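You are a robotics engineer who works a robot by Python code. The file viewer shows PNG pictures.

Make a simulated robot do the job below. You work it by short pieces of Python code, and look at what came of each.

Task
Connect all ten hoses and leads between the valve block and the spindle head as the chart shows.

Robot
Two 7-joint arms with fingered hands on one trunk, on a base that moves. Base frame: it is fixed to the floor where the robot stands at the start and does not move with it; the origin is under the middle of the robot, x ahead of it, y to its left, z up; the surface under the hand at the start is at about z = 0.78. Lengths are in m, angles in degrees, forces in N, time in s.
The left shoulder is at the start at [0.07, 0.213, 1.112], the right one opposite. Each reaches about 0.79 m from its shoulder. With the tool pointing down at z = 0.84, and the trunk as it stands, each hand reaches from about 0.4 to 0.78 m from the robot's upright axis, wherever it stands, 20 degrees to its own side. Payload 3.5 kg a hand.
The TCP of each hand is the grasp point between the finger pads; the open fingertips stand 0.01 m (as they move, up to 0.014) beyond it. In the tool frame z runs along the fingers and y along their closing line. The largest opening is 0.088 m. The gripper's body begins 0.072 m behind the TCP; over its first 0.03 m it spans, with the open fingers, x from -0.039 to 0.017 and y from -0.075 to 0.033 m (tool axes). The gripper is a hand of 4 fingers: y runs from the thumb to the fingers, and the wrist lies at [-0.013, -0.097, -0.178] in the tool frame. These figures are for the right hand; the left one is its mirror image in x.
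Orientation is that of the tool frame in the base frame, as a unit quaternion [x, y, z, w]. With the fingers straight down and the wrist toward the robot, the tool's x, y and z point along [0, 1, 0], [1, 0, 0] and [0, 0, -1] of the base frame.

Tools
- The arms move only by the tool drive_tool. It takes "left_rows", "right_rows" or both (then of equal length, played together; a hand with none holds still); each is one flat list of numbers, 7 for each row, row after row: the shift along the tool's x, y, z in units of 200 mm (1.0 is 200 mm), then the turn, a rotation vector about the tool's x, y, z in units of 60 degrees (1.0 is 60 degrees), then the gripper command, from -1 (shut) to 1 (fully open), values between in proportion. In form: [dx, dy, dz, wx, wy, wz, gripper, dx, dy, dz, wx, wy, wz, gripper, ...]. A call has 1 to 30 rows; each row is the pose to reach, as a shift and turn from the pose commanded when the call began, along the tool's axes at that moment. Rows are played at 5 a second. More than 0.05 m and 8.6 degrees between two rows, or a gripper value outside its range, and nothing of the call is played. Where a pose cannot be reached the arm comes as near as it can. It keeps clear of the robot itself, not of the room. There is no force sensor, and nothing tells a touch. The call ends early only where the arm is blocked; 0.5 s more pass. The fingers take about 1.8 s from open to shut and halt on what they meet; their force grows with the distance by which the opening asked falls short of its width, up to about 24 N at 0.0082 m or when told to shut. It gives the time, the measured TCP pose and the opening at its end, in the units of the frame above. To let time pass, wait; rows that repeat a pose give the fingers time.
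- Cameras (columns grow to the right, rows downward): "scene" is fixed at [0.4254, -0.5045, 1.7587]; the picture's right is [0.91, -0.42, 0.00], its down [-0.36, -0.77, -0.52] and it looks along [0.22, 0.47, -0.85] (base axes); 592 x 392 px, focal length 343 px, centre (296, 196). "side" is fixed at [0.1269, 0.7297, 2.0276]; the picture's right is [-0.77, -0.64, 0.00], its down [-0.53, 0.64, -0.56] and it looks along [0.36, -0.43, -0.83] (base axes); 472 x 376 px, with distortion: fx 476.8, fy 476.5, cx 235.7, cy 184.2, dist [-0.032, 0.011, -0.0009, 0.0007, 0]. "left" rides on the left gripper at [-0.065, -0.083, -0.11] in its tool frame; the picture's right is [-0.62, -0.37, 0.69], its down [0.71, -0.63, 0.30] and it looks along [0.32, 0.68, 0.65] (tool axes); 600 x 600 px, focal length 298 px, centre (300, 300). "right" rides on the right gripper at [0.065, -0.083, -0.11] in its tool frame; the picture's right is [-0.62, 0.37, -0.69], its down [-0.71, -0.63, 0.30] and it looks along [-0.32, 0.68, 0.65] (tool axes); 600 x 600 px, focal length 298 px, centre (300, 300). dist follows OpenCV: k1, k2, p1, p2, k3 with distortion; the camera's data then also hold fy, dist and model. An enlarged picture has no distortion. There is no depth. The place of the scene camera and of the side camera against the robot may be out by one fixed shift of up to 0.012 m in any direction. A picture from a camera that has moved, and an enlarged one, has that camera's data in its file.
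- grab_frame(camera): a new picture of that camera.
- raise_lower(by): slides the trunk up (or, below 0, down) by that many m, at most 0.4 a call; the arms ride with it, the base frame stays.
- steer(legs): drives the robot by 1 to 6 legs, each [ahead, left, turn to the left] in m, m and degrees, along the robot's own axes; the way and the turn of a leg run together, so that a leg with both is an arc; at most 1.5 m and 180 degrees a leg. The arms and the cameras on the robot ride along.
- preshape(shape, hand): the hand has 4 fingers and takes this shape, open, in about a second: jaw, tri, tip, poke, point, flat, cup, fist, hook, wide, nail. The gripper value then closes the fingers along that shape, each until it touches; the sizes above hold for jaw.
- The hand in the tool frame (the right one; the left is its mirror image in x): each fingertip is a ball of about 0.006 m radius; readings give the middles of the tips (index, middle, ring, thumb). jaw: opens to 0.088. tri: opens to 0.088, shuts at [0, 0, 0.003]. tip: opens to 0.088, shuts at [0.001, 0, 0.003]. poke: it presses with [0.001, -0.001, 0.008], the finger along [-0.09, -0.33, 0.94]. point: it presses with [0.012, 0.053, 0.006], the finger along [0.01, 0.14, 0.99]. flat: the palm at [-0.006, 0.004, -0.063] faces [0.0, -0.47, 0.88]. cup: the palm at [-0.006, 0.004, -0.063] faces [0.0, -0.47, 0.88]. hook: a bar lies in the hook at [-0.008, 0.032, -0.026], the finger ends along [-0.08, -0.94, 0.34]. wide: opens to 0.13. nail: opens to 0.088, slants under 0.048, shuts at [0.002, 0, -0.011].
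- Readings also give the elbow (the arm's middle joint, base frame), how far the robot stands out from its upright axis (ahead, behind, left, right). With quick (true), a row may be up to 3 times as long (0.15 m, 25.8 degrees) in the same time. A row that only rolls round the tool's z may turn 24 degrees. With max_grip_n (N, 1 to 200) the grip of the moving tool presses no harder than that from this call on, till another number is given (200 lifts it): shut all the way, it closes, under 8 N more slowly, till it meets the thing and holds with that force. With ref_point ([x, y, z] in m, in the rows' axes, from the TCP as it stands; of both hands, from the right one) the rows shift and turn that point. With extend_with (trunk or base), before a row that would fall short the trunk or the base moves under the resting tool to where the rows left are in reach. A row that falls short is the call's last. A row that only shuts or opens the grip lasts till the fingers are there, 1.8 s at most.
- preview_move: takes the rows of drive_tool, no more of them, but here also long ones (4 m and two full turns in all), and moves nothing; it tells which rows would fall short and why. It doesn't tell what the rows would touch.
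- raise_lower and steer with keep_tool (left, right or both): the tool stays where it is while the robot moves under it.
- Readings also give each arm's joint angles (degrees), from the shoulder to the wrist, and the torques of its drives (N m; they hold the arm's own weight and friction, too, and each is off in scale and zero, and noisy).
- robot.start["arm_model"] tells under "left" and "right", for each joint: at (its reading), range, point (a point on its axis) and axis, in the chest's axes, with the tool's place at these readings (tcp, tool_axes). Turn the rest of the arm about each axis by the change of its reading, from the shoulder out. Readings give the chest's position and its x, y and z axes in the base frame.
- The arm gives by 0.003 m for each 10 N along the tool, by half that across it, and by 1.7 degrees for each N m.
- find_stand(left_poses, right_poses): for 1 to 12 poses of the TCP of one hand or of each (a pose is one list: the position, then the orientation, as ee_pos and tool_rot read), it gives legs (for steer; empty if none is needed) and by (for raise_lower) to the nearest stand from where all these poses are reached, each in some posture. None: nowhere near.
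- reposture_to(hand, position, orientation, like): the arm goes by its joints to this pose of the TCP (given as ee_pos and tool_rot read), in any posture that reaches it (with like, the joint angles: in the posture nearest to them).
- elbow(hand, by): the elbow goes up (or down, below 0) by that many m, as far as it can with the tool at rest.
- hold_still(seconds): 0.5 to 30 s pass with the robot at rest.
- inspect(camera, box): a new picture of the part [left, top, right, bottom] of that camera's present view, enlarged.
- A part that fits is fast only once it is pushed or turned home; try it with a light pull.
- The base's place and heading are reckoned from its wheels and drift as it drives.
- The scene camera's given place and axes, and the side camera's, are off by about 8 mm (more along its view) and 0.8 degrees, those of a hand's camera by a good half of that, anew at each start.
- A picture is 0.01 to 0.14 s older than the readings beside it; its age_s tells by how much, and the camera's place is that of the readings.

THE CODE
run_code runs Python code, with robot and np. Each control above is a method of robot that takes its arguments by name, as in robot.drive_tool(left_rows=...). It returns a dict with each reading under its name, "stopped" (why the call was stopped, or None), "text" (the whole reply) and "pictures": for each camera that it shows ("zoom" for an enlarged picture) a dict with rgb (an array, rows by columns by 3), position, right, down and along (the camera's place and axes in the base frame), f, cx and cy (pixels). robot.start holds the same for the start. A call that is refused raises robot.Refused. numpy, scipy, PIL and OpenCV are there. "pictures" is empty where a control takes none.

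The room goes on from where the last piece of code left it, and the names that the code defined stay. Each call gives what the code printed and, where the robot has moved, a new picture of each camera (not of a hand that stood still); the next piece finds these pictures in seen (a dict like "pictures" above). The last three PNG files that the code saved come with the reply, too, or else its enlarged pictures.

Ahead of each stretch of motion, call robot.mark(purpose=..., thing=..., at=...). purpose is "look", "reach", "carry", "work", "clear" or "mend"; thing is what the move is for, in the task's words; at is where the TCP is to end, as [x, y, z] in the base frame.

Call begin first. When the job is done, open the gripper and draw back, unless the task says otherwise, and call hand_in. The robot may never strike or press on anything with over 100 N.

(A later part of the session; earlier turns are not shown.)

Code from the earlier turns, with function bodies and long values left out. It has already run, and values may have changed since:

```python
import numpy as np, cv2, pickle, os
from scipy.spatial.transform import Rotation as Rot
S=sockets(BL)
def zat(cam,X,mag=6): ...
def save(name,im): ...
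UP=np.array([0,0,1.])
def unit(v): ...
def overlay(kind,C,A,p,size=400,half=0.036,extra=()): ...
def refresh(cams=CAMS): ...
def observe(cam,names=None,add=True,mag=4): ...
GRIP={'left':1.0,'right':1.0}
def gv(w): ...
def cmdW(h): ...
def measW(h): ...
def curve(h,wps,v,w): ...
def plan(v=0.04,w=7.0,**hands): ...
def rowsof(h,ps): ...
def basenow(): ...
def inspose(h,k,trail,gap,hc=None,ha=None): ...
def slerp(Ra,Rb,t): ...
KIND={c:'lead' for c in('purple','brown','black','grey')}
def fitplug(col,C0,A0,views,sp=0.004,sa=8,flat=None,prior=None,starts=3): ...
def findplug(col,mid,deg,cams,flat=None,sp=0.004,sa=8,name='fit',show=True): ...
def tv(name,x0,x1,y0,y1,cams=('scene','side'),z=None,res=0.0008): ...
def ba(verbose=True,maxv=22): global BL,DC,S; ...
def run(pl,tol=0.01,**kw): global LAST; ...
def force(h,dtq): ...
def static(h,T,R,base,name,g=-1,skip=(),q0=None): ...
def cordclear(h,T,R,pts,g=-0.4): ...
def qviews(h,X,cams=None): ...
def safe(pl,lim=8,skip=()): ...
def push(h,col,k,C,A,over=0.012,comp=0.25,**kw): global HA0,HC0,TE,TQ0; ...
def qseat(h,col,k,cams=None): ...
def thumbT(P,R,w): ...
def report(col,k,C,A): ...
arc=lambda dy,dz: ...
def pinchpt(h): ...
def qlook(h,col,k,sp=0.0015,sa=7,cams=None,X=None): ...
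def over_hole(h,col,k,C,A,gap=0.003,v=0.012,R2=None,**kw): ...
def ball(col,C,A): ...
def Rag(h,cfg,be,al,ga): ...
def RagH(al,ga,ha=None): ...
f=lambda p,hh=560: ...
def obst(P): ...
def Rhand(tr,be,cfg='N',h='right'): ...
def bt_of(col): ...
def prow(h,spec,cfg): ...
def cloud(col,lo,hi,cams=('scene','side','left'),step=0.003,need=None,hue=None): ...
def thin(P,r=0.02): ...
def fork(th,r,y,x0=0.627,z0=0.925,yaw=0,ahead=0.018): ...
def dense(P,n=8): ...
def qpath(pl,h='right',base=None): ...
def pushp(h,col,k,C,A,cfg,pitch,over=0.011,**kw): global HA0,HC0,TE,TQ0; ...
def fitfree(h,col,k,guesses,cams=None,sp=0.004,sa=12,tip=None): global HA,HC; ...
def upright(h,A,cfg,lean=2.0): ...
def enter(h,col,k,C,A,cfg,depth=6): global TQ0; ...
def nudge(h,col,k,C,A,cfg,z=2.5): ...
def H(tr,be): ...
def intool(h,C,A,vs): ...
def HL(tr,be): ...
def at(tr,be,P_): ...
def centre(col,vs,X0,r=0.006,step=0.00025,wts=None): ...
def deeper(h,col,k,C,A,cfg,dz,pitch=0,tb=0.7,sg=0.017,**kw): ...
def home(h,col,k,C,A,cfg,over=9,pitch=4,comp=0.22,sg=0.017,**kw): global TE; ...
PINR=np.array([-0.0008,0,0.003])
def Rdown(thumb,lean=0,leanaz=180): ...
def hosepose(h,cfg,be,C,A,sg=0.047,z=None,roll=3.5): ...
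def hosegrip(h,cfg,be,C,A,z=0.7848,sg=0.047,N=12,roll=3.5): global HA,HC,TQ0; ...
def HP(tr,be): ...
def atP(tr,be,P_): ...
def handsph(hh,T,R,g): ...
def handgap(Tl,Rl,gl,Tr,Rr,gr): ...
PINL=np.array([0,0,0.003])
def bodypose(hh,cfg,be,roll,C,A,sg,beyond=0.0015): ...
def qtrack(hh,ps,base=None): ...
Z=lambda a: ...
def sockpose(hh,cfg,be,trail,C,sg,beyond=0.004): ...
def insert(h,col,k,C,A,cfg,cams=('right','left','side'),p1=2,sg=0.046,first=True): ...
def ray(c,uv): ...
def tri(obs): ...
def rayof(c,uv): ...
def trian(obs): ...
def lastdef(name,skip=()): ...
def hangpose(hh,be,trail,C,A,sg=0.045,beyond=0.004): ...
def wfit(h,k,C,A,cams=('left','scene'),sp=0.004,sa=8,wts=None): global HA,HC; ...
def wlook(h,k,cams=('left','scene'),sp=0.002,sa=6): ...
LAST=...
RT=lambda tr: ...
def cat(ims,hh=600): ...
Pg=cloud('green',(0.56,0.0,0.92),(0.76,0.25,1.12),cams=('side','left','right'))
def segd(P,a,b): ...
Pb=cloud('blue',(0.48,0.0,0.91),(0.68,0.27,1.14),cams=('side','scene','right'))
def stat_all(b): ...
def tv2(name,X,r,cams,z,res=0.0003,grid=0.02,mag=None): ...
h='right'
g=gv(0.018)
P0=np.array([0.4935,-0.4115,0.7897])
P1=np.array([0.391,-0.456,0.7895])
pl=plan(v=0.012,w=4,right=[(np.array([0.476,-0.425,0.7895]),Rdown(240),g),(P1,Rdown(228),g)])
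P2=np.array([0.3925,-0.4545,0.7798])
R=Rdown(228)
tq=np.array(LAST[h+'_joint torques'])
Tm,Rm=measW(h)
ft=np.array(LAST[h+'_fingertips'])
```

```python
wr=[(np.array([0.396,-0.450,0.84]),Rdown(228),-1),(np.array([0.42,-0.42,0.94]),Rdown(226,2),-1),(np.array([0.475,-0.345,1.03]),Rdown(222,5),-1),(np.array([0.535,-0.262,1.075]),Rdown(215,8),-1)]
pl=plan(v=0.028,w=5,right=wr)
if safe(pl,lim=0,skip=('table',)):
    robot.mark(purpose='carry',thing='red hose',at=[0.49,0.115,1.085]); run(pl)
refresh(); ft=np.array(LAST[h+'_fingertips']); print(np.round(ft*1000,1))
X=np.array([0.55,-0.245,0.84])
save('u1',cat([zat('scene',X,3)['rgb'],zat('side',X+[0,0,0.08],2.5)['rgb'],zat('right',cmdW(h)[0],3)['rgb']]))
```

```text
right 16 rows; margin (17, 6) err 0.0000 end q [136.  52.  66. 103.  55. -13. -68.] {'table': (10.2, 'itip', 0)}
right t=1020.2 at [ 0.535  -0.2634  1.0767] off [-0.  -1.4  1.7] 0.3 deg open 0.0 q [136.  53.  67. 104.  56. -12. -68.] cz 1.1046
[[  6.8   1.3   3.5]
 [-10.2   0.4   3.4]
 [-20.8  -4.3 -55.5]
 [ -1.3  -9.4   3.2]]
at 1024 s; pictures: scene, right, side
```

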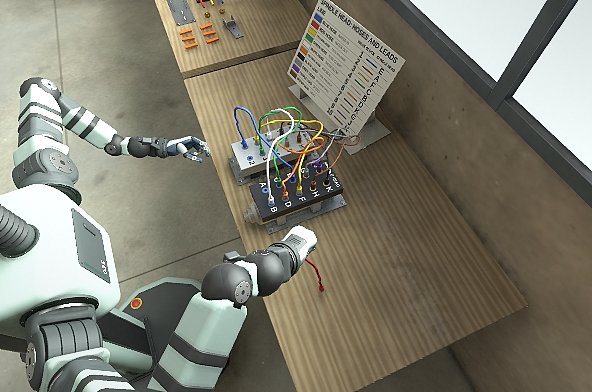

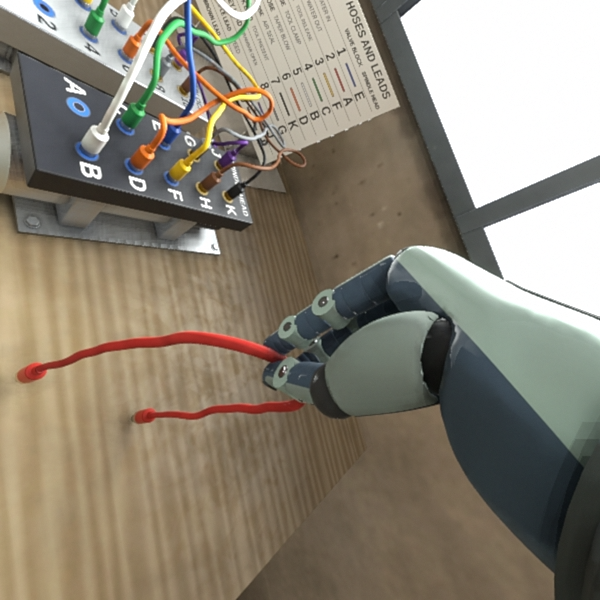

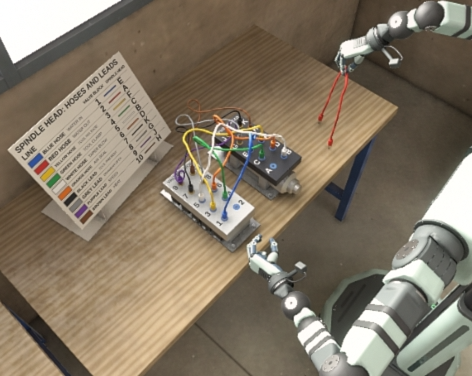

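```python
refresh()
X1=trian([('right',(32,372)),('side',(329,143))]); X2=trian([('right',(144,416)),('side',(320,119))])
print(X1,X2)
X1=np.array(X1[0] if isinstance(X1,tuple) else X1); X2=np.array(X2[0] if isinstance(X2,tuple) else X2)
Ca,Aa=findplug('red',X1,-UP,('right','side'),sp=0.004,sa=12,name='pa')
Cb,Ab=findplug('red',X2,-UP,('right','side','scene'),sp=0.004,sa=12,name='pb')
T=measW('right')[0]; print('ball a',ball('red',Ca,Aa),ball('red',Ca,Aa)-T,'ball b',ball('red',Cb,Ab),ball('red',Cb,Ab)-T)
save('pinch',zat('right',T,3)['rgb'])
```

```text
(array([ 0.5031, -0.2126,  0.817 ]), [1.1, 1.1]) (array([ 0.5882, -0.2865,  0.8095]), [0.6, 0.6])
pa shoulder [ 0.5045 -0.2153  0.8015] dir 136.0 slope -86.3 [('right', 0.16), ('side', 0.45)]
pb shoulder [ 0.5748 -0.2891  0.797 ] dir -44.9 slope -88.5 [('right', 0.41), ('side', 0.26), ('scene', 0.3)]
ball a [ 0.504  -0.2148  0.7894] [-0.031   0.0486 -0.2873] ball b [ 0.5751 -0.2893  0.7849] [ 0.0401 -0.026  -0.2918]
at 1030 s; pictures: pa.png, pb.png, pinch.png
```

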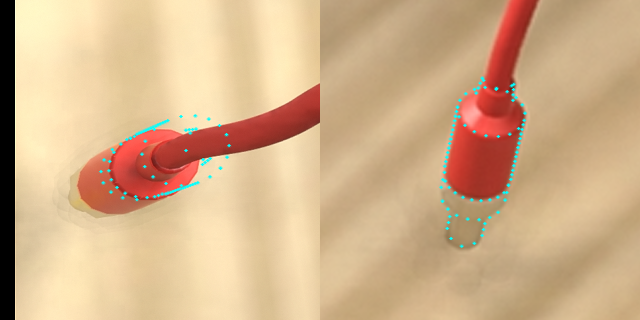

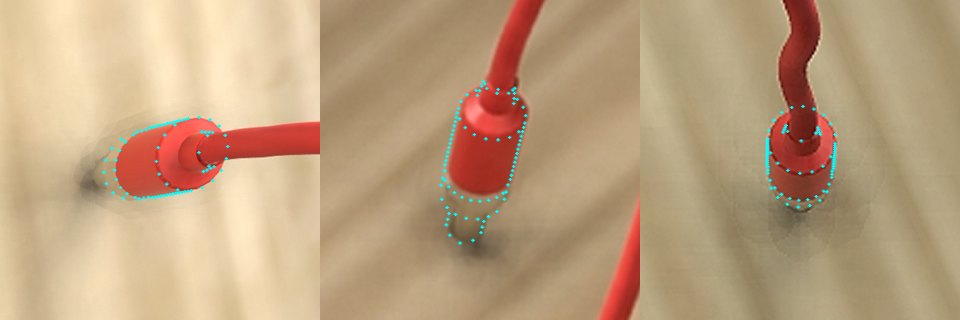

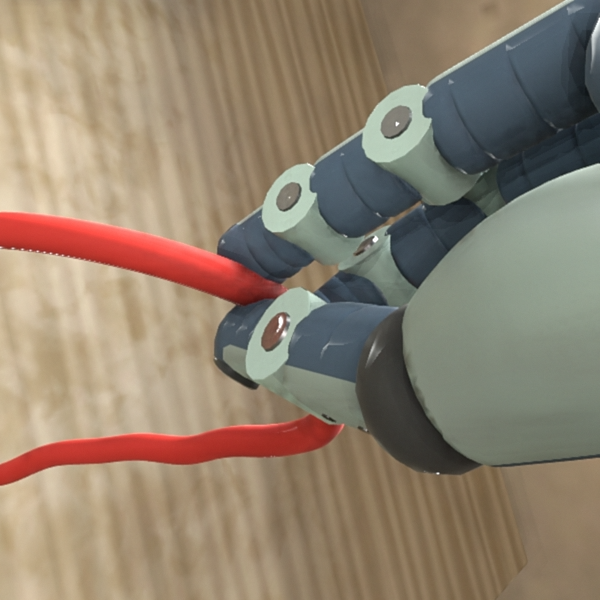

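```python
def smoothplan(hh,wps,n=30,box=5):
    L,f_=curve(hh,wps,0.04,7); m=n-box+1; t=np.arange(1,m+1)/m; s=t-np.sin(2*np.pi*t)/(2*np.pi)*0.8
    ps=[f_(x*L) for x in s]; T0,R0=cmdW(hh); Ts=np.array([T0]*(box-1)+[p[0] for p in ps]+[ps[-1][0]]*(box-1)); ss=np.r_[[0]*(box-1),s,[1]*(box-1)]
    return {hh:[(Ts[i:i+box].mean(0),f_(ss[i:i+box].mean()*L)[1],f_(ss[i:i+box].mean()*L)[2]) for i in range(n)]}
Rc=Rdown(203,8)
wr=[(np.array([0.505,-0.20,1.135]),Rdown(213,8),-1),(np.array([0.465,-0.08,1.19]),Rdown(208,8),-1),(np.array([0.458,0.03,1.20]),Rdown(205,8),-1),(np.array([0.475,0.11,1.19]),Rc,-1),(np.array([0.49,0.122,1.14]),Rc,-1),(np.array([0.492,0.122,1.078]),Rc,-1)]
pl=smoothplan('right',wr); print(safe(pl))
Rn=cmdW('right')[1]; oa=np.array([-0.034,0.044,-0.287]); ob=np.array([0.038,-0.03,-0.292])
for T_,R_,g_ in pl['right'][::2]:
    yaw=Rot.from_rotvec([0,0,Rot.from_matrix(R_@Rn.T).as_rotvec()[2]]).as_matrix(); P=np.array([T_+yaw@o+[0,0,z] for o in (oa,ob) for z in (0,0.03,0.06,0.1)])
    print(np.round(T_,3),np.round(P[0],3),np.round(P[4],3),{k:round(float(v.min())*1000) for k,v in obst(P).items() if v.min()<0.03},cordclear('right',T_,R_,Pb,-1),handgap(*cmdW('left'),GRIP['left'],T_,R_,-1)[0])
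```

```text
right 30 rows; margin (6, 20) err 0.0000 end q [139. -16.  72.  75.  59. -10. -15.] {}
right hand would fall short: row 21, 22, 23, 24 (row 21: the arm would meet the robot's body; short by 0.012 m and 0.0 degrees; another posture of the arm reaches the last pose; with extend_with the robot looks for a place from which the rows are in reach)
False
[ 0.535 -0.261  1.076] [ 0.501 -0.217  0.789] [ 0.573 -0.291  0.784] {'table': 4} {} 514
[ 0.533 -0.258  1.08 ] [ 0.499 -0.214  0.793] [ 0.571 -0.288  0.788] {'table': 8} {} 512
[ 0.528 -0.25   1.089] [ 0.495 -0.206  0.802] [ 0.566 -0.28   0.797] {'table': 18} {} 507
[ 0.521 -0.234  1.106] [ 0.487 -0.19   0.819] [ 0.558 -0.265  0.814] {} {} 497
[ 0.508 -0.207  1.128] [ 0.476 -0.162  0.841] [ 0.545 -0.238  0.836] {} {} 481
[ 0.491 -0.165  1.155] [ 0.46  -0.119  0.868] [ 0.527 -0.197  0.863] {} {} 457
[ 0.474 -0.108  1.178] [ 0.445 -0.061  0.891] [ 0.509 -0.142  0.886] {} {} 424
[ 0.463 -0.04   1.193] [0.435 0.008 0.906] [ 0.496 -0.075  0.901] {'spindle': 23} {} 379
[0.462 0.032 1.197] [0.437 0.081 0.91 ] [ 0.495 -0.004  0.905] {'spindle': 13} {} 328
[0.472 0.088 1.186] [0.447 0.138 0.899] [0.503 0.051 0.894] {'spindle': 4} {} 290
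[0.484 0.116 1.157] [0.46  0.166 0.87 ] [0.515 0.079 0.865] {'spindle': 20} {} 261
[0.49  0.122 1.122] [0.466 0.172 0.835] [0.521 0.085 0.83 ] {'spindle': 26} {} 229
[0.492 0.122 1.098] [0.467 0.172 0.811] [0.523 0.085 0.806] {'table': 26, 'spindle': 26} {} 209
[0.492 0.122 1.084] [0.468 0.172 0.797] [0.523 0.085 0.792] {'table': 13, 'spindle': 26} {} 198
[0.492 0.122 1.079] [0.468 0.172 0.792] [0.523 0.085 0.787] {'table': 7, 'spindle': 26} {} 194
at 1030 s; pictures: scene, side
```

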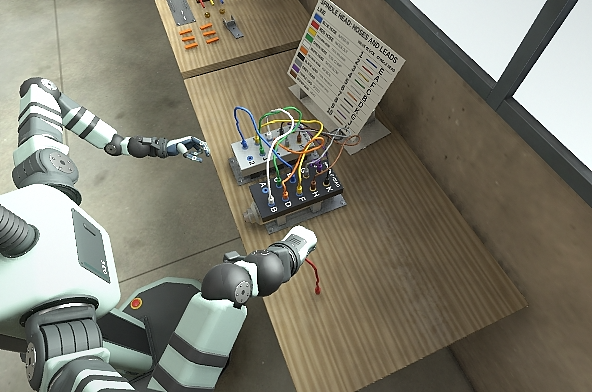

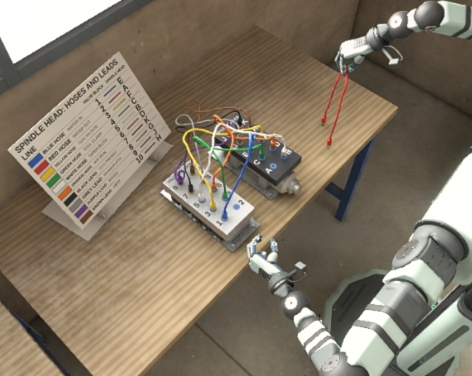

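```python
def tryw(wr,show=False):
    pl=smoothplan('right',wr); r=robot.preview_move(right_rows=rowsof('right',pl['right']))['text'].split('\n')[0][:160]; mn={}
    for T_,R_,g_ in pl['right'][6:]:
        yaw=Rot.from_rotvec([0,0,Rot.from_matrix(R_@Rn.T).as_rotvec()[2]]).as_matrix(); P=np.array([T_+yaw@o+[0,0,z] for o in (oa,ob) for z in (0,0.03,0.06,0.1)])
        for k,v in obst(P).items(): mn[k]=min(mn.get(k,9),float(v.min()))
    print(r,{k:round(v*1000) for k,v in mn.items() if v<0.035},np.round(P[0],3),np.round(P[4],3),round(qtrack('right',pl['right'])[0])); return pl
W=lambda *a:[(np.array(x[:3]),Rdown(x[3],x[4]),-1) for x in a]
V={}
V[1]=W((0.505,-0.20,1.12,214,8),(0.45,-0.08,1.17,213,8),(0.44,0.03,1.175,213,8),(0.465,0.105,1.16,212,8),(0.49,0.118,1.12,208,8),(0.492,0.118,1.078,205,8))
V[2]=W((0.49,-0.19,1.10,214,8),(0.425,-0.07,1.115,212,8),(0.41,0.03,1.115,210,8),(0.44,0.10,1.11,208,8),(0.485,0.118,1.098,205,8),(0.492,0.118,1.078,205,8))
V[3]=W((0.49,-0.19,1.10,214,8),(0.425,-0.07,1.125,212,4),(0.415,0.03,1.13,210,2),(0.445,0.095,1.12,208,2),(0.485,0.115,1.10,205,4),(0.492,0.115,1.078,205,4))
PL={k:tryw(v) for k,v in V.items()}
```

```text
every row is in reach {'table': 6, 'spindle': 7, 'nose': 17} [0.466 0.167 0.791] [0.524 0.082 0.786] 8
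every row is in reach {'table': 6, 'spindle': 18, 'nose': 13} [0.466 0.167 0.791] [0.524 0.082 0.786] 8
every row is in reach {'table': 6, 'spindle': 15, 'nose': 8} [0.466 0.164 0.791] [0.524 0.079 0.786] 8
at 1030 s; pictures: scene, side
```

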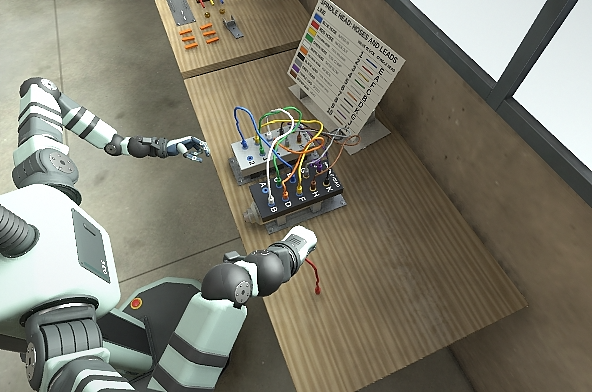

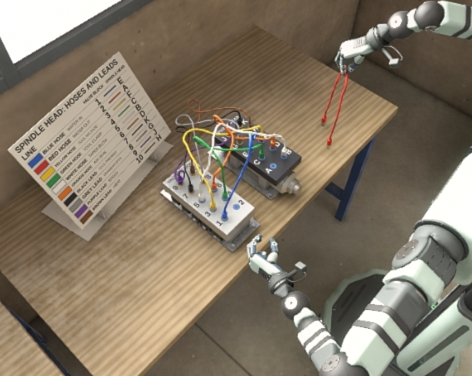

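```python
wr=W((0.49,-0.19,1.10,214,8),(0.42,-0.07,1.115,212,8),(0.405,0.03,1.115,210,8),(0.43,0.105,1.11,208,8),(0.482,0.12,1.098,205,8),(0.492,0.119,1.079,205,8))
pl=tryw(wr)
if safe(pl):
    robot.mark(purpose='carry',thing='red hose',at=[0.492,0.119,1.079]); run(pl)
refresh(); print(np.round(np.array(LAST[h+'_fingertips'])*1000,1))
```

```text
every row is in reach {'table': 7, 'spindle': 23, 'nose': 21} [0.466 0.168 0.792] [0.524 0.083 0.787] 8
right 30 rows; margin (8, 24) err 0.0000 end q [138. -15.  73.  76.  58.  -9. -17.] {}
right t=1036.2 at [0.4931 0.1177 1.0786] off [ 1.1 -1.3 -0.4] 0.3 deg open 0.0 q [138. -14.  74.  77.  60.  -8. -17.] cz 1.1055
[[  6.8   1.3   3.5]
 [-10.2   0.4   3.4]
 [-20.8  -4.3 -55.5]
 [ -1.2  -7.7   2.8]]
at 1036 s; pictures: scene, right, side
```

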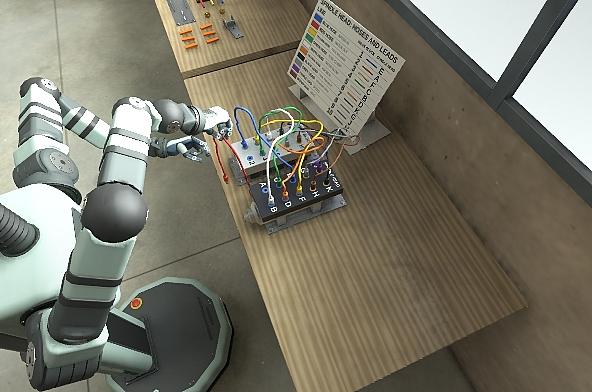

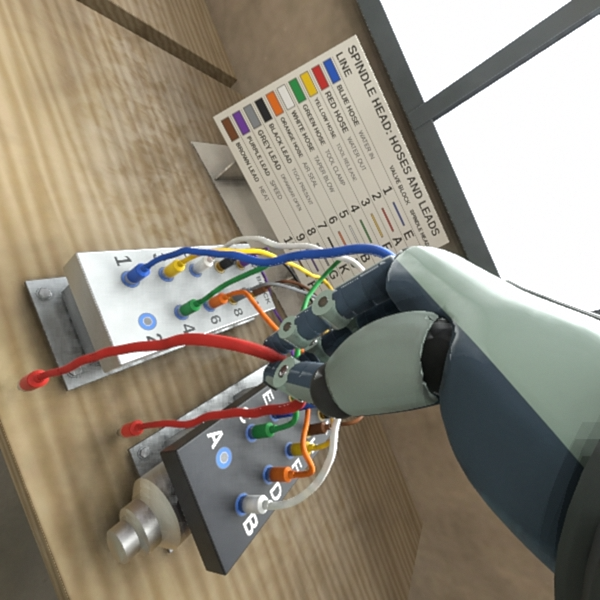

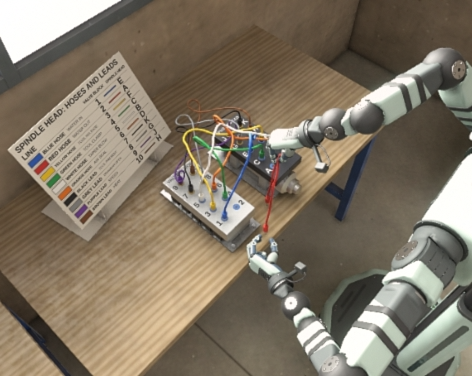

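```python
T,R=cmdW('right'); Ca=np.array([0.465,0.167,0.797]); gl=gv(0.022)
Tl,Rl=hangpose('left',74,140,Ca,-UP,0.0445,-0.035)
pl=plan(v=0.012,w=4,right=[(T-[0,0,0.0105],R,-1)],left=[(Tl,Rl,gl,0.02)])
if safe(pl):
    robot.mark(purpose='reach',thing='first plug of the red hose',at=[float(x) for x in Tl]); run(pl)
refresh(); print(np.round(np.array(LAST['right_fingertips'])*1000,1))
save('pinch',cat([zat('right',T,3)['rgb'],zat('scene',Ca,6)['rgb'],zat('side',Ca,6)['rgb']]))
```

```text
right 7 rows; margin (9, 0) err 0.0000 end q [136. -14.  73.  77.  59.  -7. -17.] {}
left 7 rows; margin (11, 4) err 0.0000 end q [ 19.  71.  95. 133. -68.  30. -65.] {}
right t=1038.9 at [0.491  0.1172 1.0681] off [-1.  -1.8 -0.4] 0.3 deg open 0.0 q [137. -14.  74.  78.  59.  -6. -16.] cz 1.1055
left t=1038.9 at [0.4368 0.191  0.853 ] off [-0.2  0.6  1. ] 0.3 deg open 0.0217 q [ 19.  72.  95. 134. -68.  30. -66.] cz 1.1055
[[  6.8   1.3   3.5]
 [-10.2   0.4   3.4]
 [-20.8  -4.3 -55.5]
 [ -1.2  -7.7   2.8]]
at 1039 s; pictures: scene, right, left, side
```

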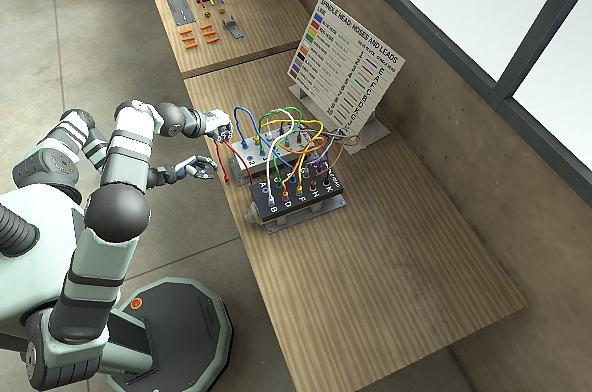

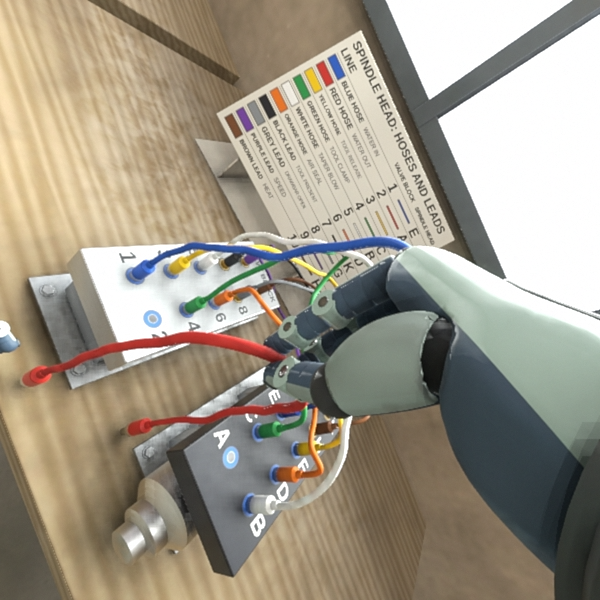

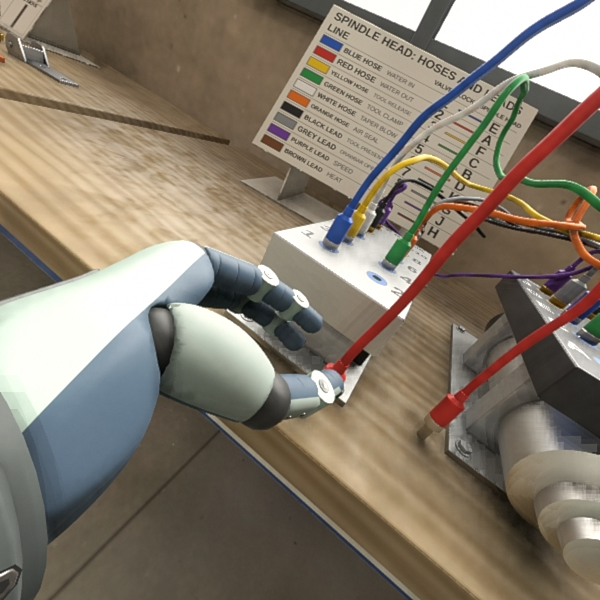

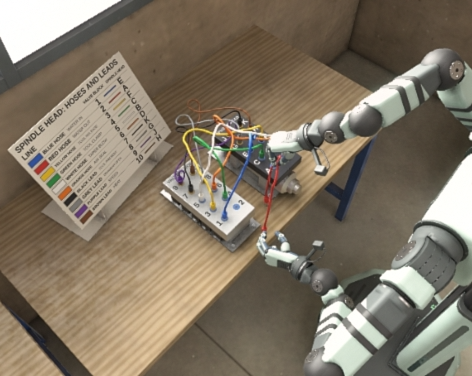

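```python
Ca,Aa=findplug('red',Ca+[0,0,0.016],-UP,('right','scene','side'),sp=0.005,sa=10,name='pa')
print(ball('red',Ca,Aa))
refresh(); observe('right'); observe('left'); ba()
Ca,Aa=findplug('red',Ca-0.016*Aa,Aa,('right','scene','side'),sp=0.002,sa=4,name='pa')
save('pinch',cat([zat('right',T,3)['rgb'],zat('left',Ca+[0,0,0.03],3)['rgb']]))
```

```text
pa shoulder [0.4703 0.1738 0.7991] dir 136.4 slope -87.2 [('right', 0.23), ('scene', 0.38), ('side', 0.25)]
[0.4699 0.1742 0.787 ]
right 2(-1.3,-0.6) A(-1.3,-0.4)
left 2(-0.5,0.1)
ba: rms 0.17 valve shift [ 0. -0. -0.] z 0.8600898071733203 odo [ 2.26  2.85 -0.68] left [0.6 1.9 2.1]| right [ 1.6 -2.1  3.6] last [ 0.16 -0.08 -0.1   0.01  0.02  0.  ]
pa shoulder [0.4704 0.1744 0.7985] dir 118.7 slope -87.1 [('right', 0.41), ('scene', 0.38), ('side', 0.25)]
at 1039 s; pictures: pa.png, pinch.png
```

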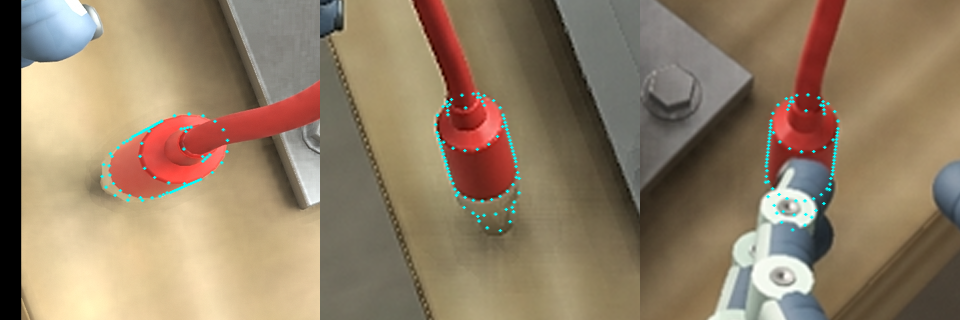

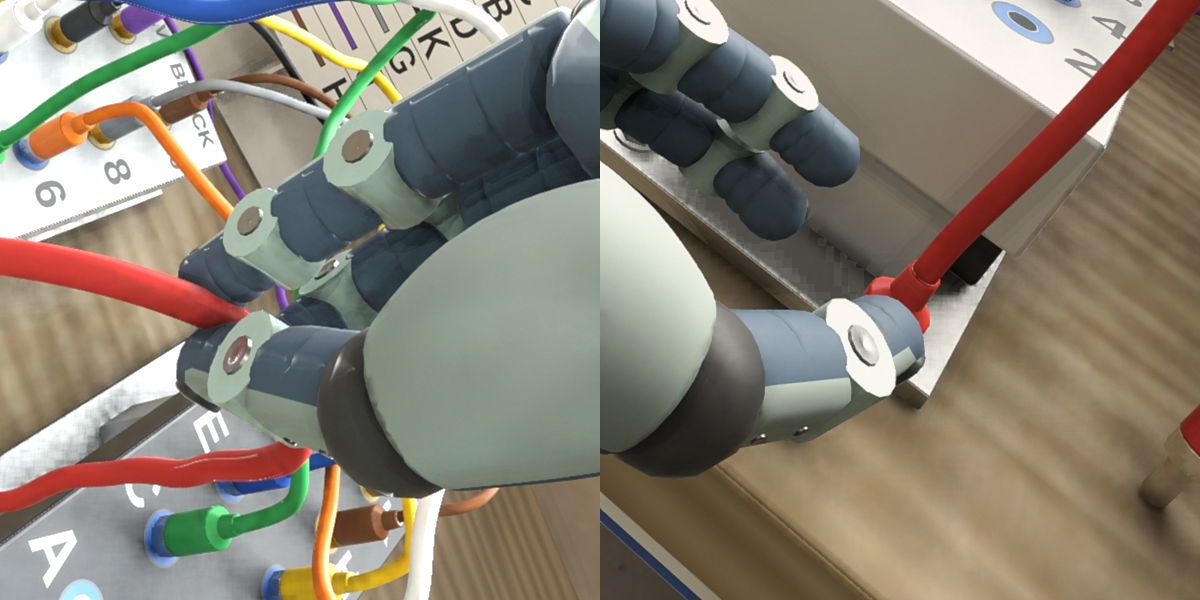

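```python
h='left'; PIN=PINL; Ca[2]=0.7975
Tl,Rl=hangpose('left',76,140,Ca,Aa,0.0445,0.005); gl=gv(0.019)
pl=plan(v=0.012,w=4,left=[(Tl-0.018*Rl[:,2],Rl,gl),(Tl,Rl,gl)])
if safe(pl):
    robot.mark(purpose='reach',thing='first plug of the red hose',at=[float(x) for x in Tl]); run(pl)
refresh()
Ca,Aa=findplug('red',Ca-0.016*Aa,Aa,('left','scene','side'),sp=0.002,sa=4,name='pa')
Tm,Rm=measW(h); ft=np.array(LAST[h+'_fingertips'])[[0,1,3]]; e=Tm+ft@Rm.T-Ca; u=unit(Rm[:,2]-(Rm[:,2]@Aa)*Aa)
print('tips s',np.round(e@Aa*1000,1),'beyond',np.round(e@u*1000,1),'side',np.round(e@np.cross(Aa,u)*1000,1))
```

```text
left 5 rows; margin (12, 0) err 0.0000 end q [ 20.  64. 102. 127. -61.  34. -66.] {'valve': (34.0, 'itip', 4)}
left t=1040.2 at [0.4722 0.1712 0.8419] off [-0.7 -0.   0.5] 0.4 deg open 0.0179 q [ 24.  65.  96. 128. -64.  34. -66.] cz 1.1055
pa shoulder [0.4688 0.1738 0.7991] dir 126.3 slope -87.7 [('left', 0.07), ('scene', 0.29), ('side', 0.27)]
tips s [-48.4 -35.2 -41.9] beyond [7.2 3.5 6.4] side [-14.9 -15.1  15.2]
at 1040 s; pictures: scene, left, side, pa.png
```

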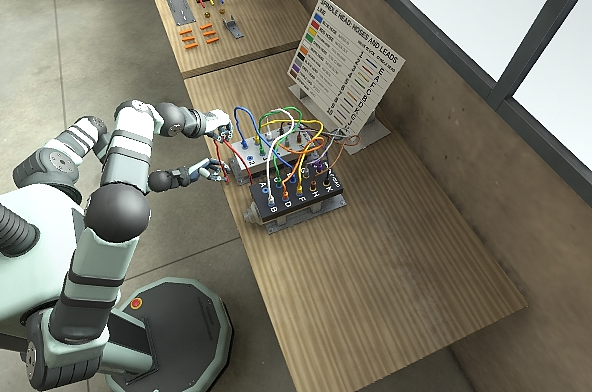

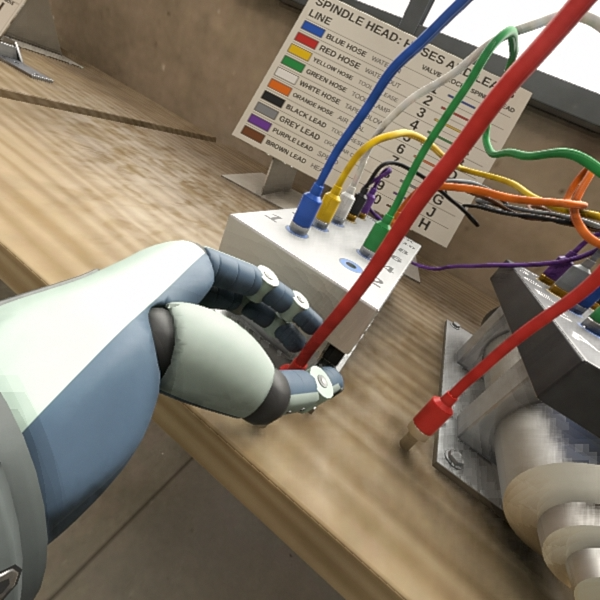

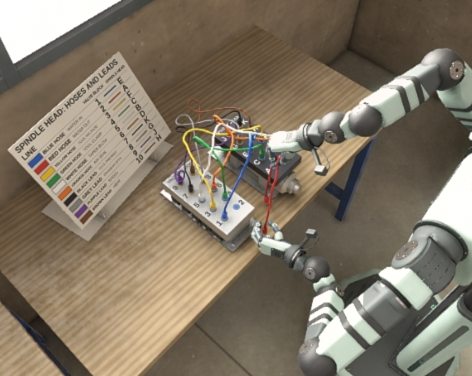

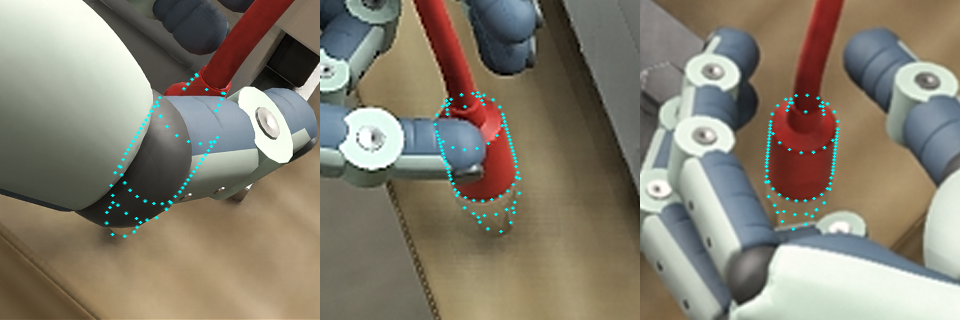

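```python
T,R=cmdW(h); T=T+[0,0,0.001]
run({h:[(T,R,gv(0.012)),(T,R,-1),(T,R,-1),(T,R,-1)]},max_grip_n=10)
refresh(); Tm,Rm=measW(h); HC=(Ca-Tm)@Rm; HA=Aa@Rm
def rlook(k=None,cams=('left','scene','side'),sp=0.002,sa=6,col='red'):
    global HC,HA
    Tm,Rm=measW(h); C=Tm+Rm@HC; A=Rm@HA
    vs=[(p,1.0) for p,w in qviews(h,(C+S[k])/2 if k else C-0.012*A,cams)]
    C,A,sc=fitplug(col,C,A,vs,sp,sa,starts=5); print([(p['cam'],s) for (p,w),s in zip(vs,sc)])
    if k: report(col,k,C,A); print('  gap %.1f'%((C-S[k])[2]*1000))
    save('fit',np.hstack([overlay(KIND[col],C,A,p,420) for p,w in vs]))
    HC=(C-Tm)@Rm; HA=A@Rm; ft=np.array(LAST[h+'_fingertips'])[[0,1,3]]; e=Tm+ft@Rm.T-C; u=unit(Rm[:,2]-(Rm[:,2]@A)*A)
    print('  C',np.round(C,4),'A',np.round(A,3),'in tool',np.round(HC*1000,1),'beta %.0f side %.0f'%(np.degrees(np.arccos(HA[2])),np.degrees(np.arcsin(HA[1]))))
    print('  tips s',np.round(e@A*1000,1),'beyond',np.round(e@u*1000,1),'side',np.round(e@np.cross(A,u)*1000,1)); return C,A
C,A=rlook(cams=('left','right','scene','side'))
```

```text
left t=1042.4 at [0.4718 0.1711 0.8438] off [-1.1 -0.1  1.4] 0.4 deg open 0.0 q [ 24.  65.  96. 128. -64.  34. -66.] cz 1.1055
   left rings []
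   right rings ['2'][ 0.08 -0.04  0.04  0.01  0.02  0.  ]
[('left', 0.15), ('right', 0.09), ('scene', 0.21), ('side', 0.12)]
  C [0.4664 0.1735 0.7997] A [-0.065  0.121 -0.991] in tool [43.8 -2.3  7. ] beta 81 side 2
  tips s [-51.7 -36.2 -43.2] beyond [4.4 2.4 4.6] side [-4.9 -7.5  6.7]
at 1042 s; pictures: scene, left, side, fit.png
```

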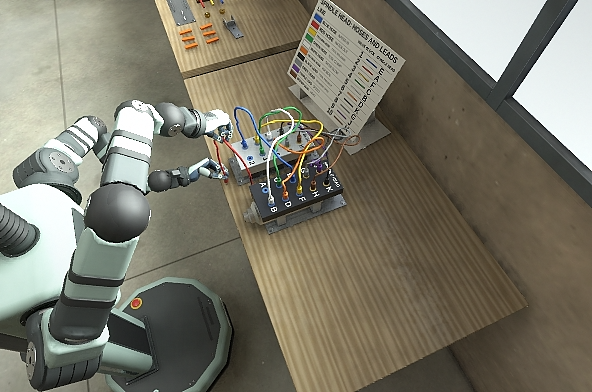

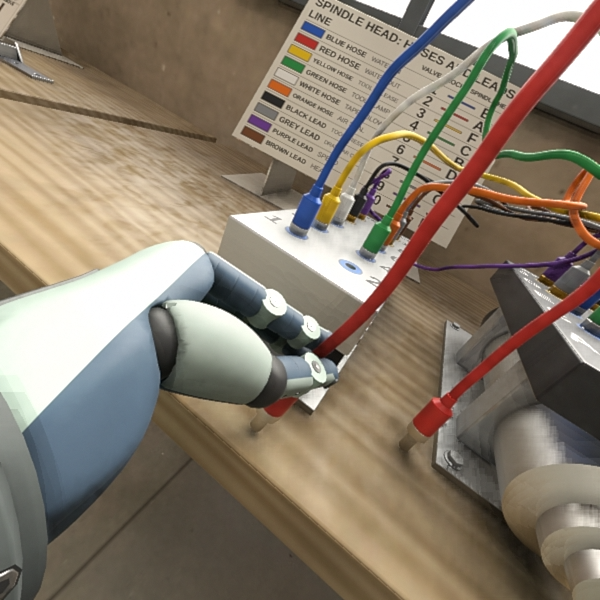

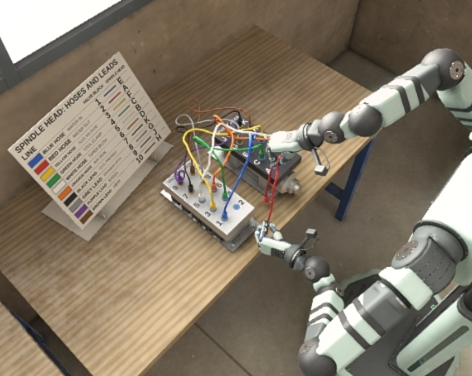

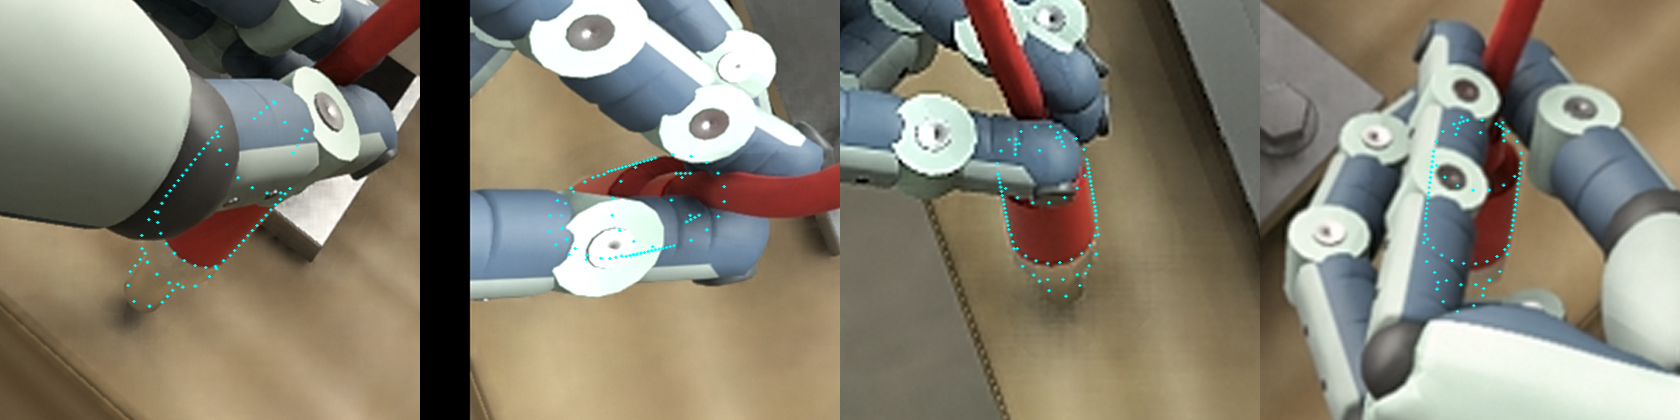

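```python
Pb=np.vstack([Pb,[[0.566,0.236,0.905],[0.567,0.235,0.895]]])
for tr in (145,150,155,160):
    for gap in (0.028,0.0):
        T_,R_=inspose(h,'2',tr,gap); static(h,T_,R_,basenow(),'tr%d gap%.0f'%(tr,gap*1000),q0=np.array(LAST['left_joint angles'])); print('      ',cordclear(h,T_,R_,np.vstack([Pb,Pg]),-1))
T2,R2=inspose(h,'2',154,0.027); T,R=cmdW(h); Tr,Rr=cmdW('right')
wl=[(np.array([0.482,0.176,0.905]),slerp(R,R2,0.45),-1),(np.array([0.515,0.182,0.935]),slerp(R,R2,0.9),-1),(T2+[-0.018,0.002,0.003],R2,-1),(T2,R2,-1,0.012)]
wr=[(Tr+[0,0,0.034],Rr,-1,0.008),(Tr+[0.002,0,0.040],Rr,-1,0.0012)]
pl=plan(v=0.016,w=4,left=wl,right=wr); print(safe(pl,lim=4))
for (T_,R_,g_),(Tq,Rq,gq) in zip(pl['left'],pl['right']):
    Cc=T_+R_@HC; Aa=R_@HA; bl=ball('red',Cc,Aa); print(np.round(T_,3),np.round(bl,3),round(float(obst(bl[None])['valve'][0])*1000),'chord %.3f'%np.linalg.norm(T_-Tq),cordclear(h,T_,R_,Pb,-1),handgap(T_,R_,-1,Tq,Rq,-1)[0])
```

```text
tr145 gap28            [ 47  65  98 120 -42  48 -40] e 0.000 m 24 {'p1': (11, 'rpip')}
       {'idip': 4, 'ipip': -6, 'mpip': -8, 'rpip': 3}
tr145 gap0             [ 43  62  98 117 -46  44 -42] e 0.000 m 27 {'valve': (19, 'rpip'), 'p1': (1, 'mpip')}
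       {'ipip': 0, 'mpip': 2}
tr150 gap28            [ 44  60 101 120 -53  53 -51] e 0.000 m 24 {'p1': (14, 'rpip')}
       {'idip': 4, 'ipip': -3, 'mpip': -4}
tr150 gap0             [ 40  58 101 117 -55  49 -52] e 0.000 m 27 {'valve': (19, 'rpip'), 'p1': (4, 'mpip')}
       {'ipip': 3, 'mpip': 4}
tr155 gap28            [ 35  52 111 120 -64  55 -69] e 0.000 m 20 {'p1': (18, 'rpip')}
       {'idip': 3, 'ipip': 0, 'mpip': 0}
tr155 gap0             [ 32  50 110 116 -64  50 -67] e 0.000 m 20 {'valve': (19, 'rpip'), 'p1': (8, 'mpip')}
       {}
tr160 gap28            [ 23  38 128 119 -70  51 -90] e 0.000 m 14 {'p1': (21, 'rpip')}
       {'idip': 4, 'ipip': 4, 'mpip': 3}
tr160 gap0             [ 22  39 125 115 -68  48 -84] e 0.000 m 16 {'valve': (19, 'rpip'), 'p1': (11, 'mpip')}
       {}
left 12 rows; margin (8, 4) err 0.0000 end q [ 29.  52. 117. 121. -61.  53. -70.] {'p1': (16.6, 'rpip', 11)}
right 12 rows; margin (8, 2) err 0.0000 end q [141. -15.  72.  72.  58. -14. -19.] {}
True
[0.473 0.171 0.848] [0.467 0.175 0.792] 58 chord 0.230 {} 167
[0.474 0.172 0.863] [0.468 0.175 0.807] 56 chord 0.224 {} 163
[0.476 0.173 0.88 ] [0.471 0.176 0.823] 54 chord 0.217 {} 158
[0.479 0.175 0.895] [0.474 0.176 0.839] 50 chord 0.209 {} 151
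[0.483 0.176 0.908] [0.479 0.177 0.852] 45 chord 0.201 {} 143
[0.494 0.178 0.923] [0.49  0.177 0.867] 35 chord 0.190 {} 128
[0.508 0.181 0.933] [0.505 0.178 0.877] 26 chord 0.183 {} 113
[0.523 0.184 0.935] [0.521 0.181 0.879] 19 chord 0.186 {} 103
[0.54  0.19  0.935] [0.538 0.186 0.878] 18 chord 0.192 {} 93
[0.554 0.191 0.934] [0.552 0.187 0.878] 17 chord 0.198 {} 85
[0.563 0.19  0.932] [0.562 0.186 0.876] 16 chord 0.202 {'idip': 3, 'ipip': 3, 'mpip': 2} 80
[0.567 0.189 0.931] [0.565 0.185 0.875] 15 chord 0.203 {'idip': 4, 'ipip': 0, 'mpip': -1} 79
at 1042 s; pictures: scene, side
```

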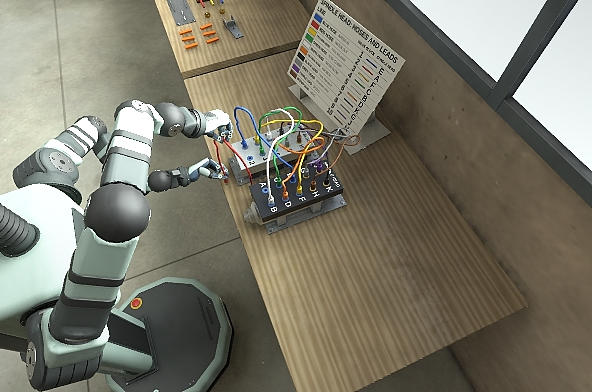

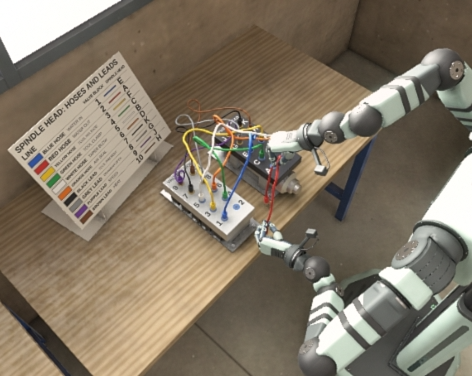

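```python
robot.mark(purpose='carry',thing='red hose plug to socket 2',at=[float(x) for x in T2]); run(pl)
refresh(); C,A=rlook('2',cams=('left','right','scene','side'),sp=0.003,sa=8)
```

```text
left t=1045.1 at [0.5659 0.1893 0.9316] off [-0.8  0.3  0.2] 0.3 deg open 0.0 q [ 30.  52. 116. 122. -63.  53. -71.] cz 1.1062
right t=1045.1 at [0.4954 0.1179 1.1098] off [ 0.4 -1.6  1.3] 0.4 deg open 0.0 q [140. -14.  75.  73.  60. -12. -20.] cz 1.1062
   left rings ['2'][-0.99  0.11 -0.16 -0.03 -0.11  0.04]
   right rings []
[('left', 0.25), ('right', 0.06), ('scene', 0.31), ('side', 0.1)]
  ball [ 0.5 -2. ] bottom 11.3 lean 4.3
  gap 27.3
  C [0.565  0.1843 0.8874] A [ 0.037 -0.066 -0.997] in tool [43.6 -3.4  8.2] beta 78 side -1
  tips s [-51.3 -38.4 -43.5] beyond [5.8 3.7 5.5] side [-4.6 -7.2  6.4]
at 1050 s; pictures: scene, right, left, side, fit.png
```

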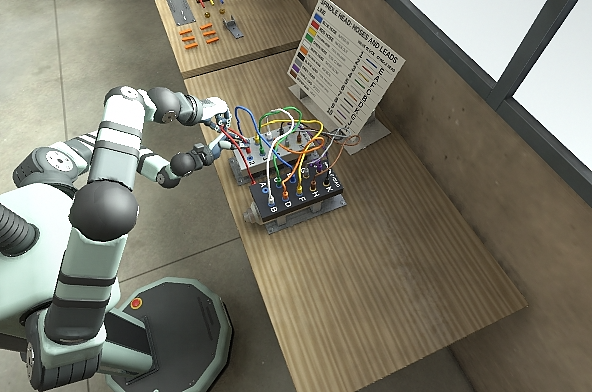

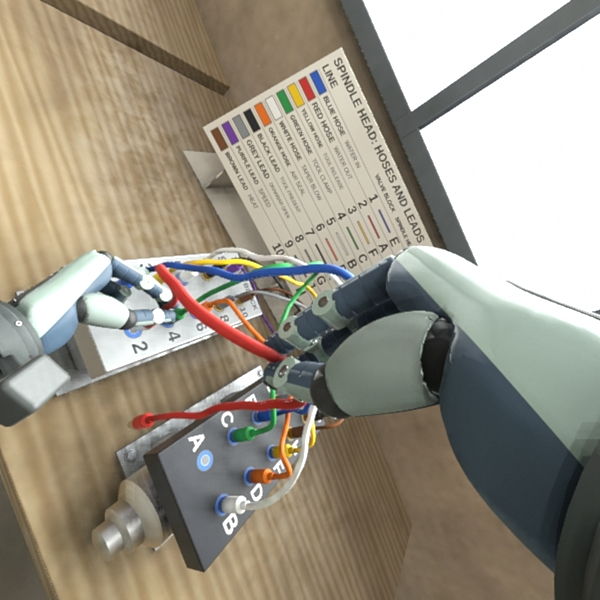

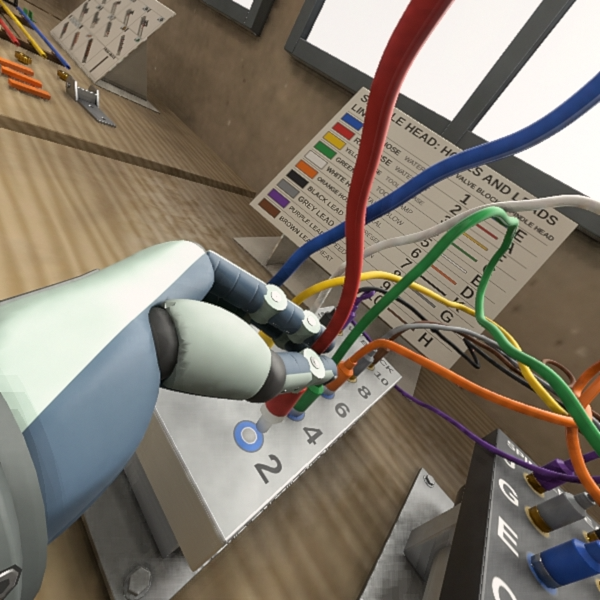

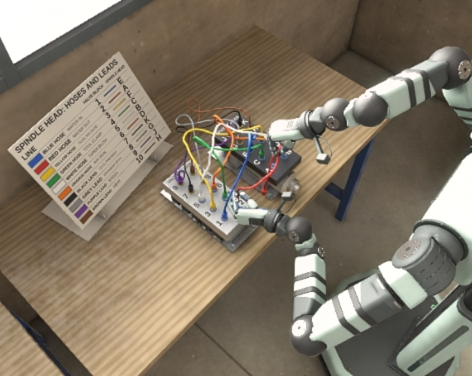

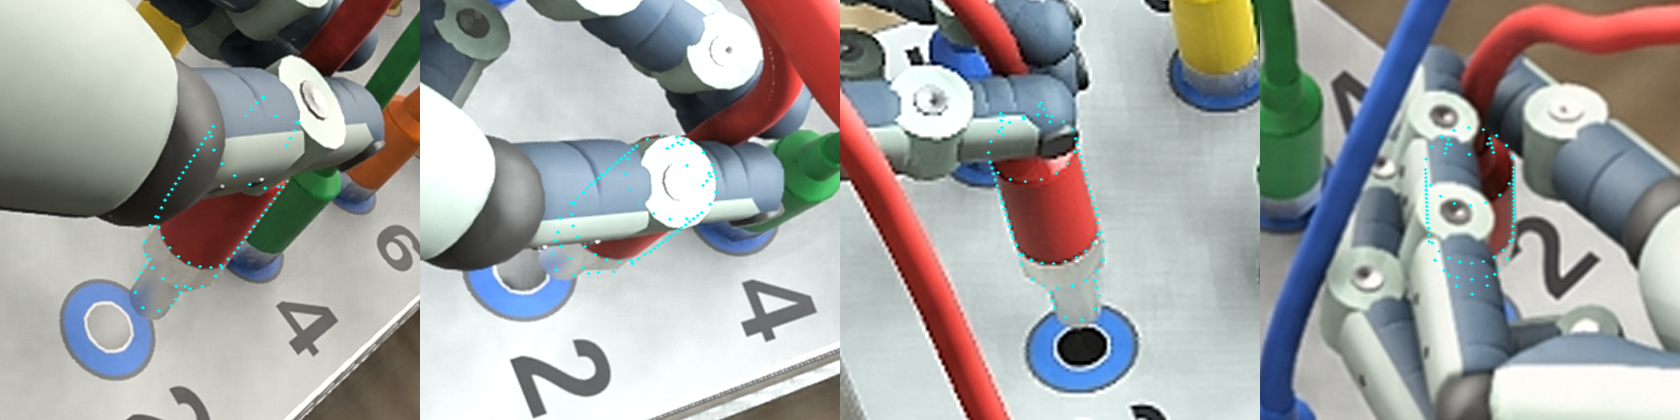

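```python
print(over_hole(h,'red','2',C,A,gap=0.003,R2=upright(h,A,'N',0)))
refresh(); C,A=rlook('2',cams=('left','scene'),sp=0.002,sa=5); print(np.round(np.array(LAST['right_fingertips'])*1000,1).tolist())
```

```text
left 3 rows; margin (20, 2) err 0.0000 end q [ 32.  51. 113. 120. -64.  55. -74.] {'p4': (32.1, 'itip', 2), 'p1': (14.1, 'rpip', 2)}
left t=1050.7 at [0.5687 0.1884 0.9248] off [0.4 1.2 1.5] 0.3 deg open 0.0 q [ 31.  51. 115. 121. -63.  54. -75.] cz 1.1062
True
   left rings ['2'][ 0.35 -0.25  0.15  0.04  0.05 -0.02]
[('left', 0.2), ('scene', 0.27)]
  ball [ 0.9 -0.2] bottom 3.9 lean 0.5
  gap 20.0
  C [0.5658 0.1852 0.8801] A [ 0.009 -0.004 -1.   ] in tool [43.9 -4.5  8.4] beta 77 side -0
  tips s [-51.6 -38.7 -43.8] beyond [6.1 3.9 5.8] side [-5.8 -8.3  5.2]
[[6.8, 1.3, 3.5], [-10.2, 0.4, 3.4], [-20.8, -4.3, -55.5], [-1.2, -7.7, 2.8]]
at 1051 s; pictures: scene, left, side, fit.png
```

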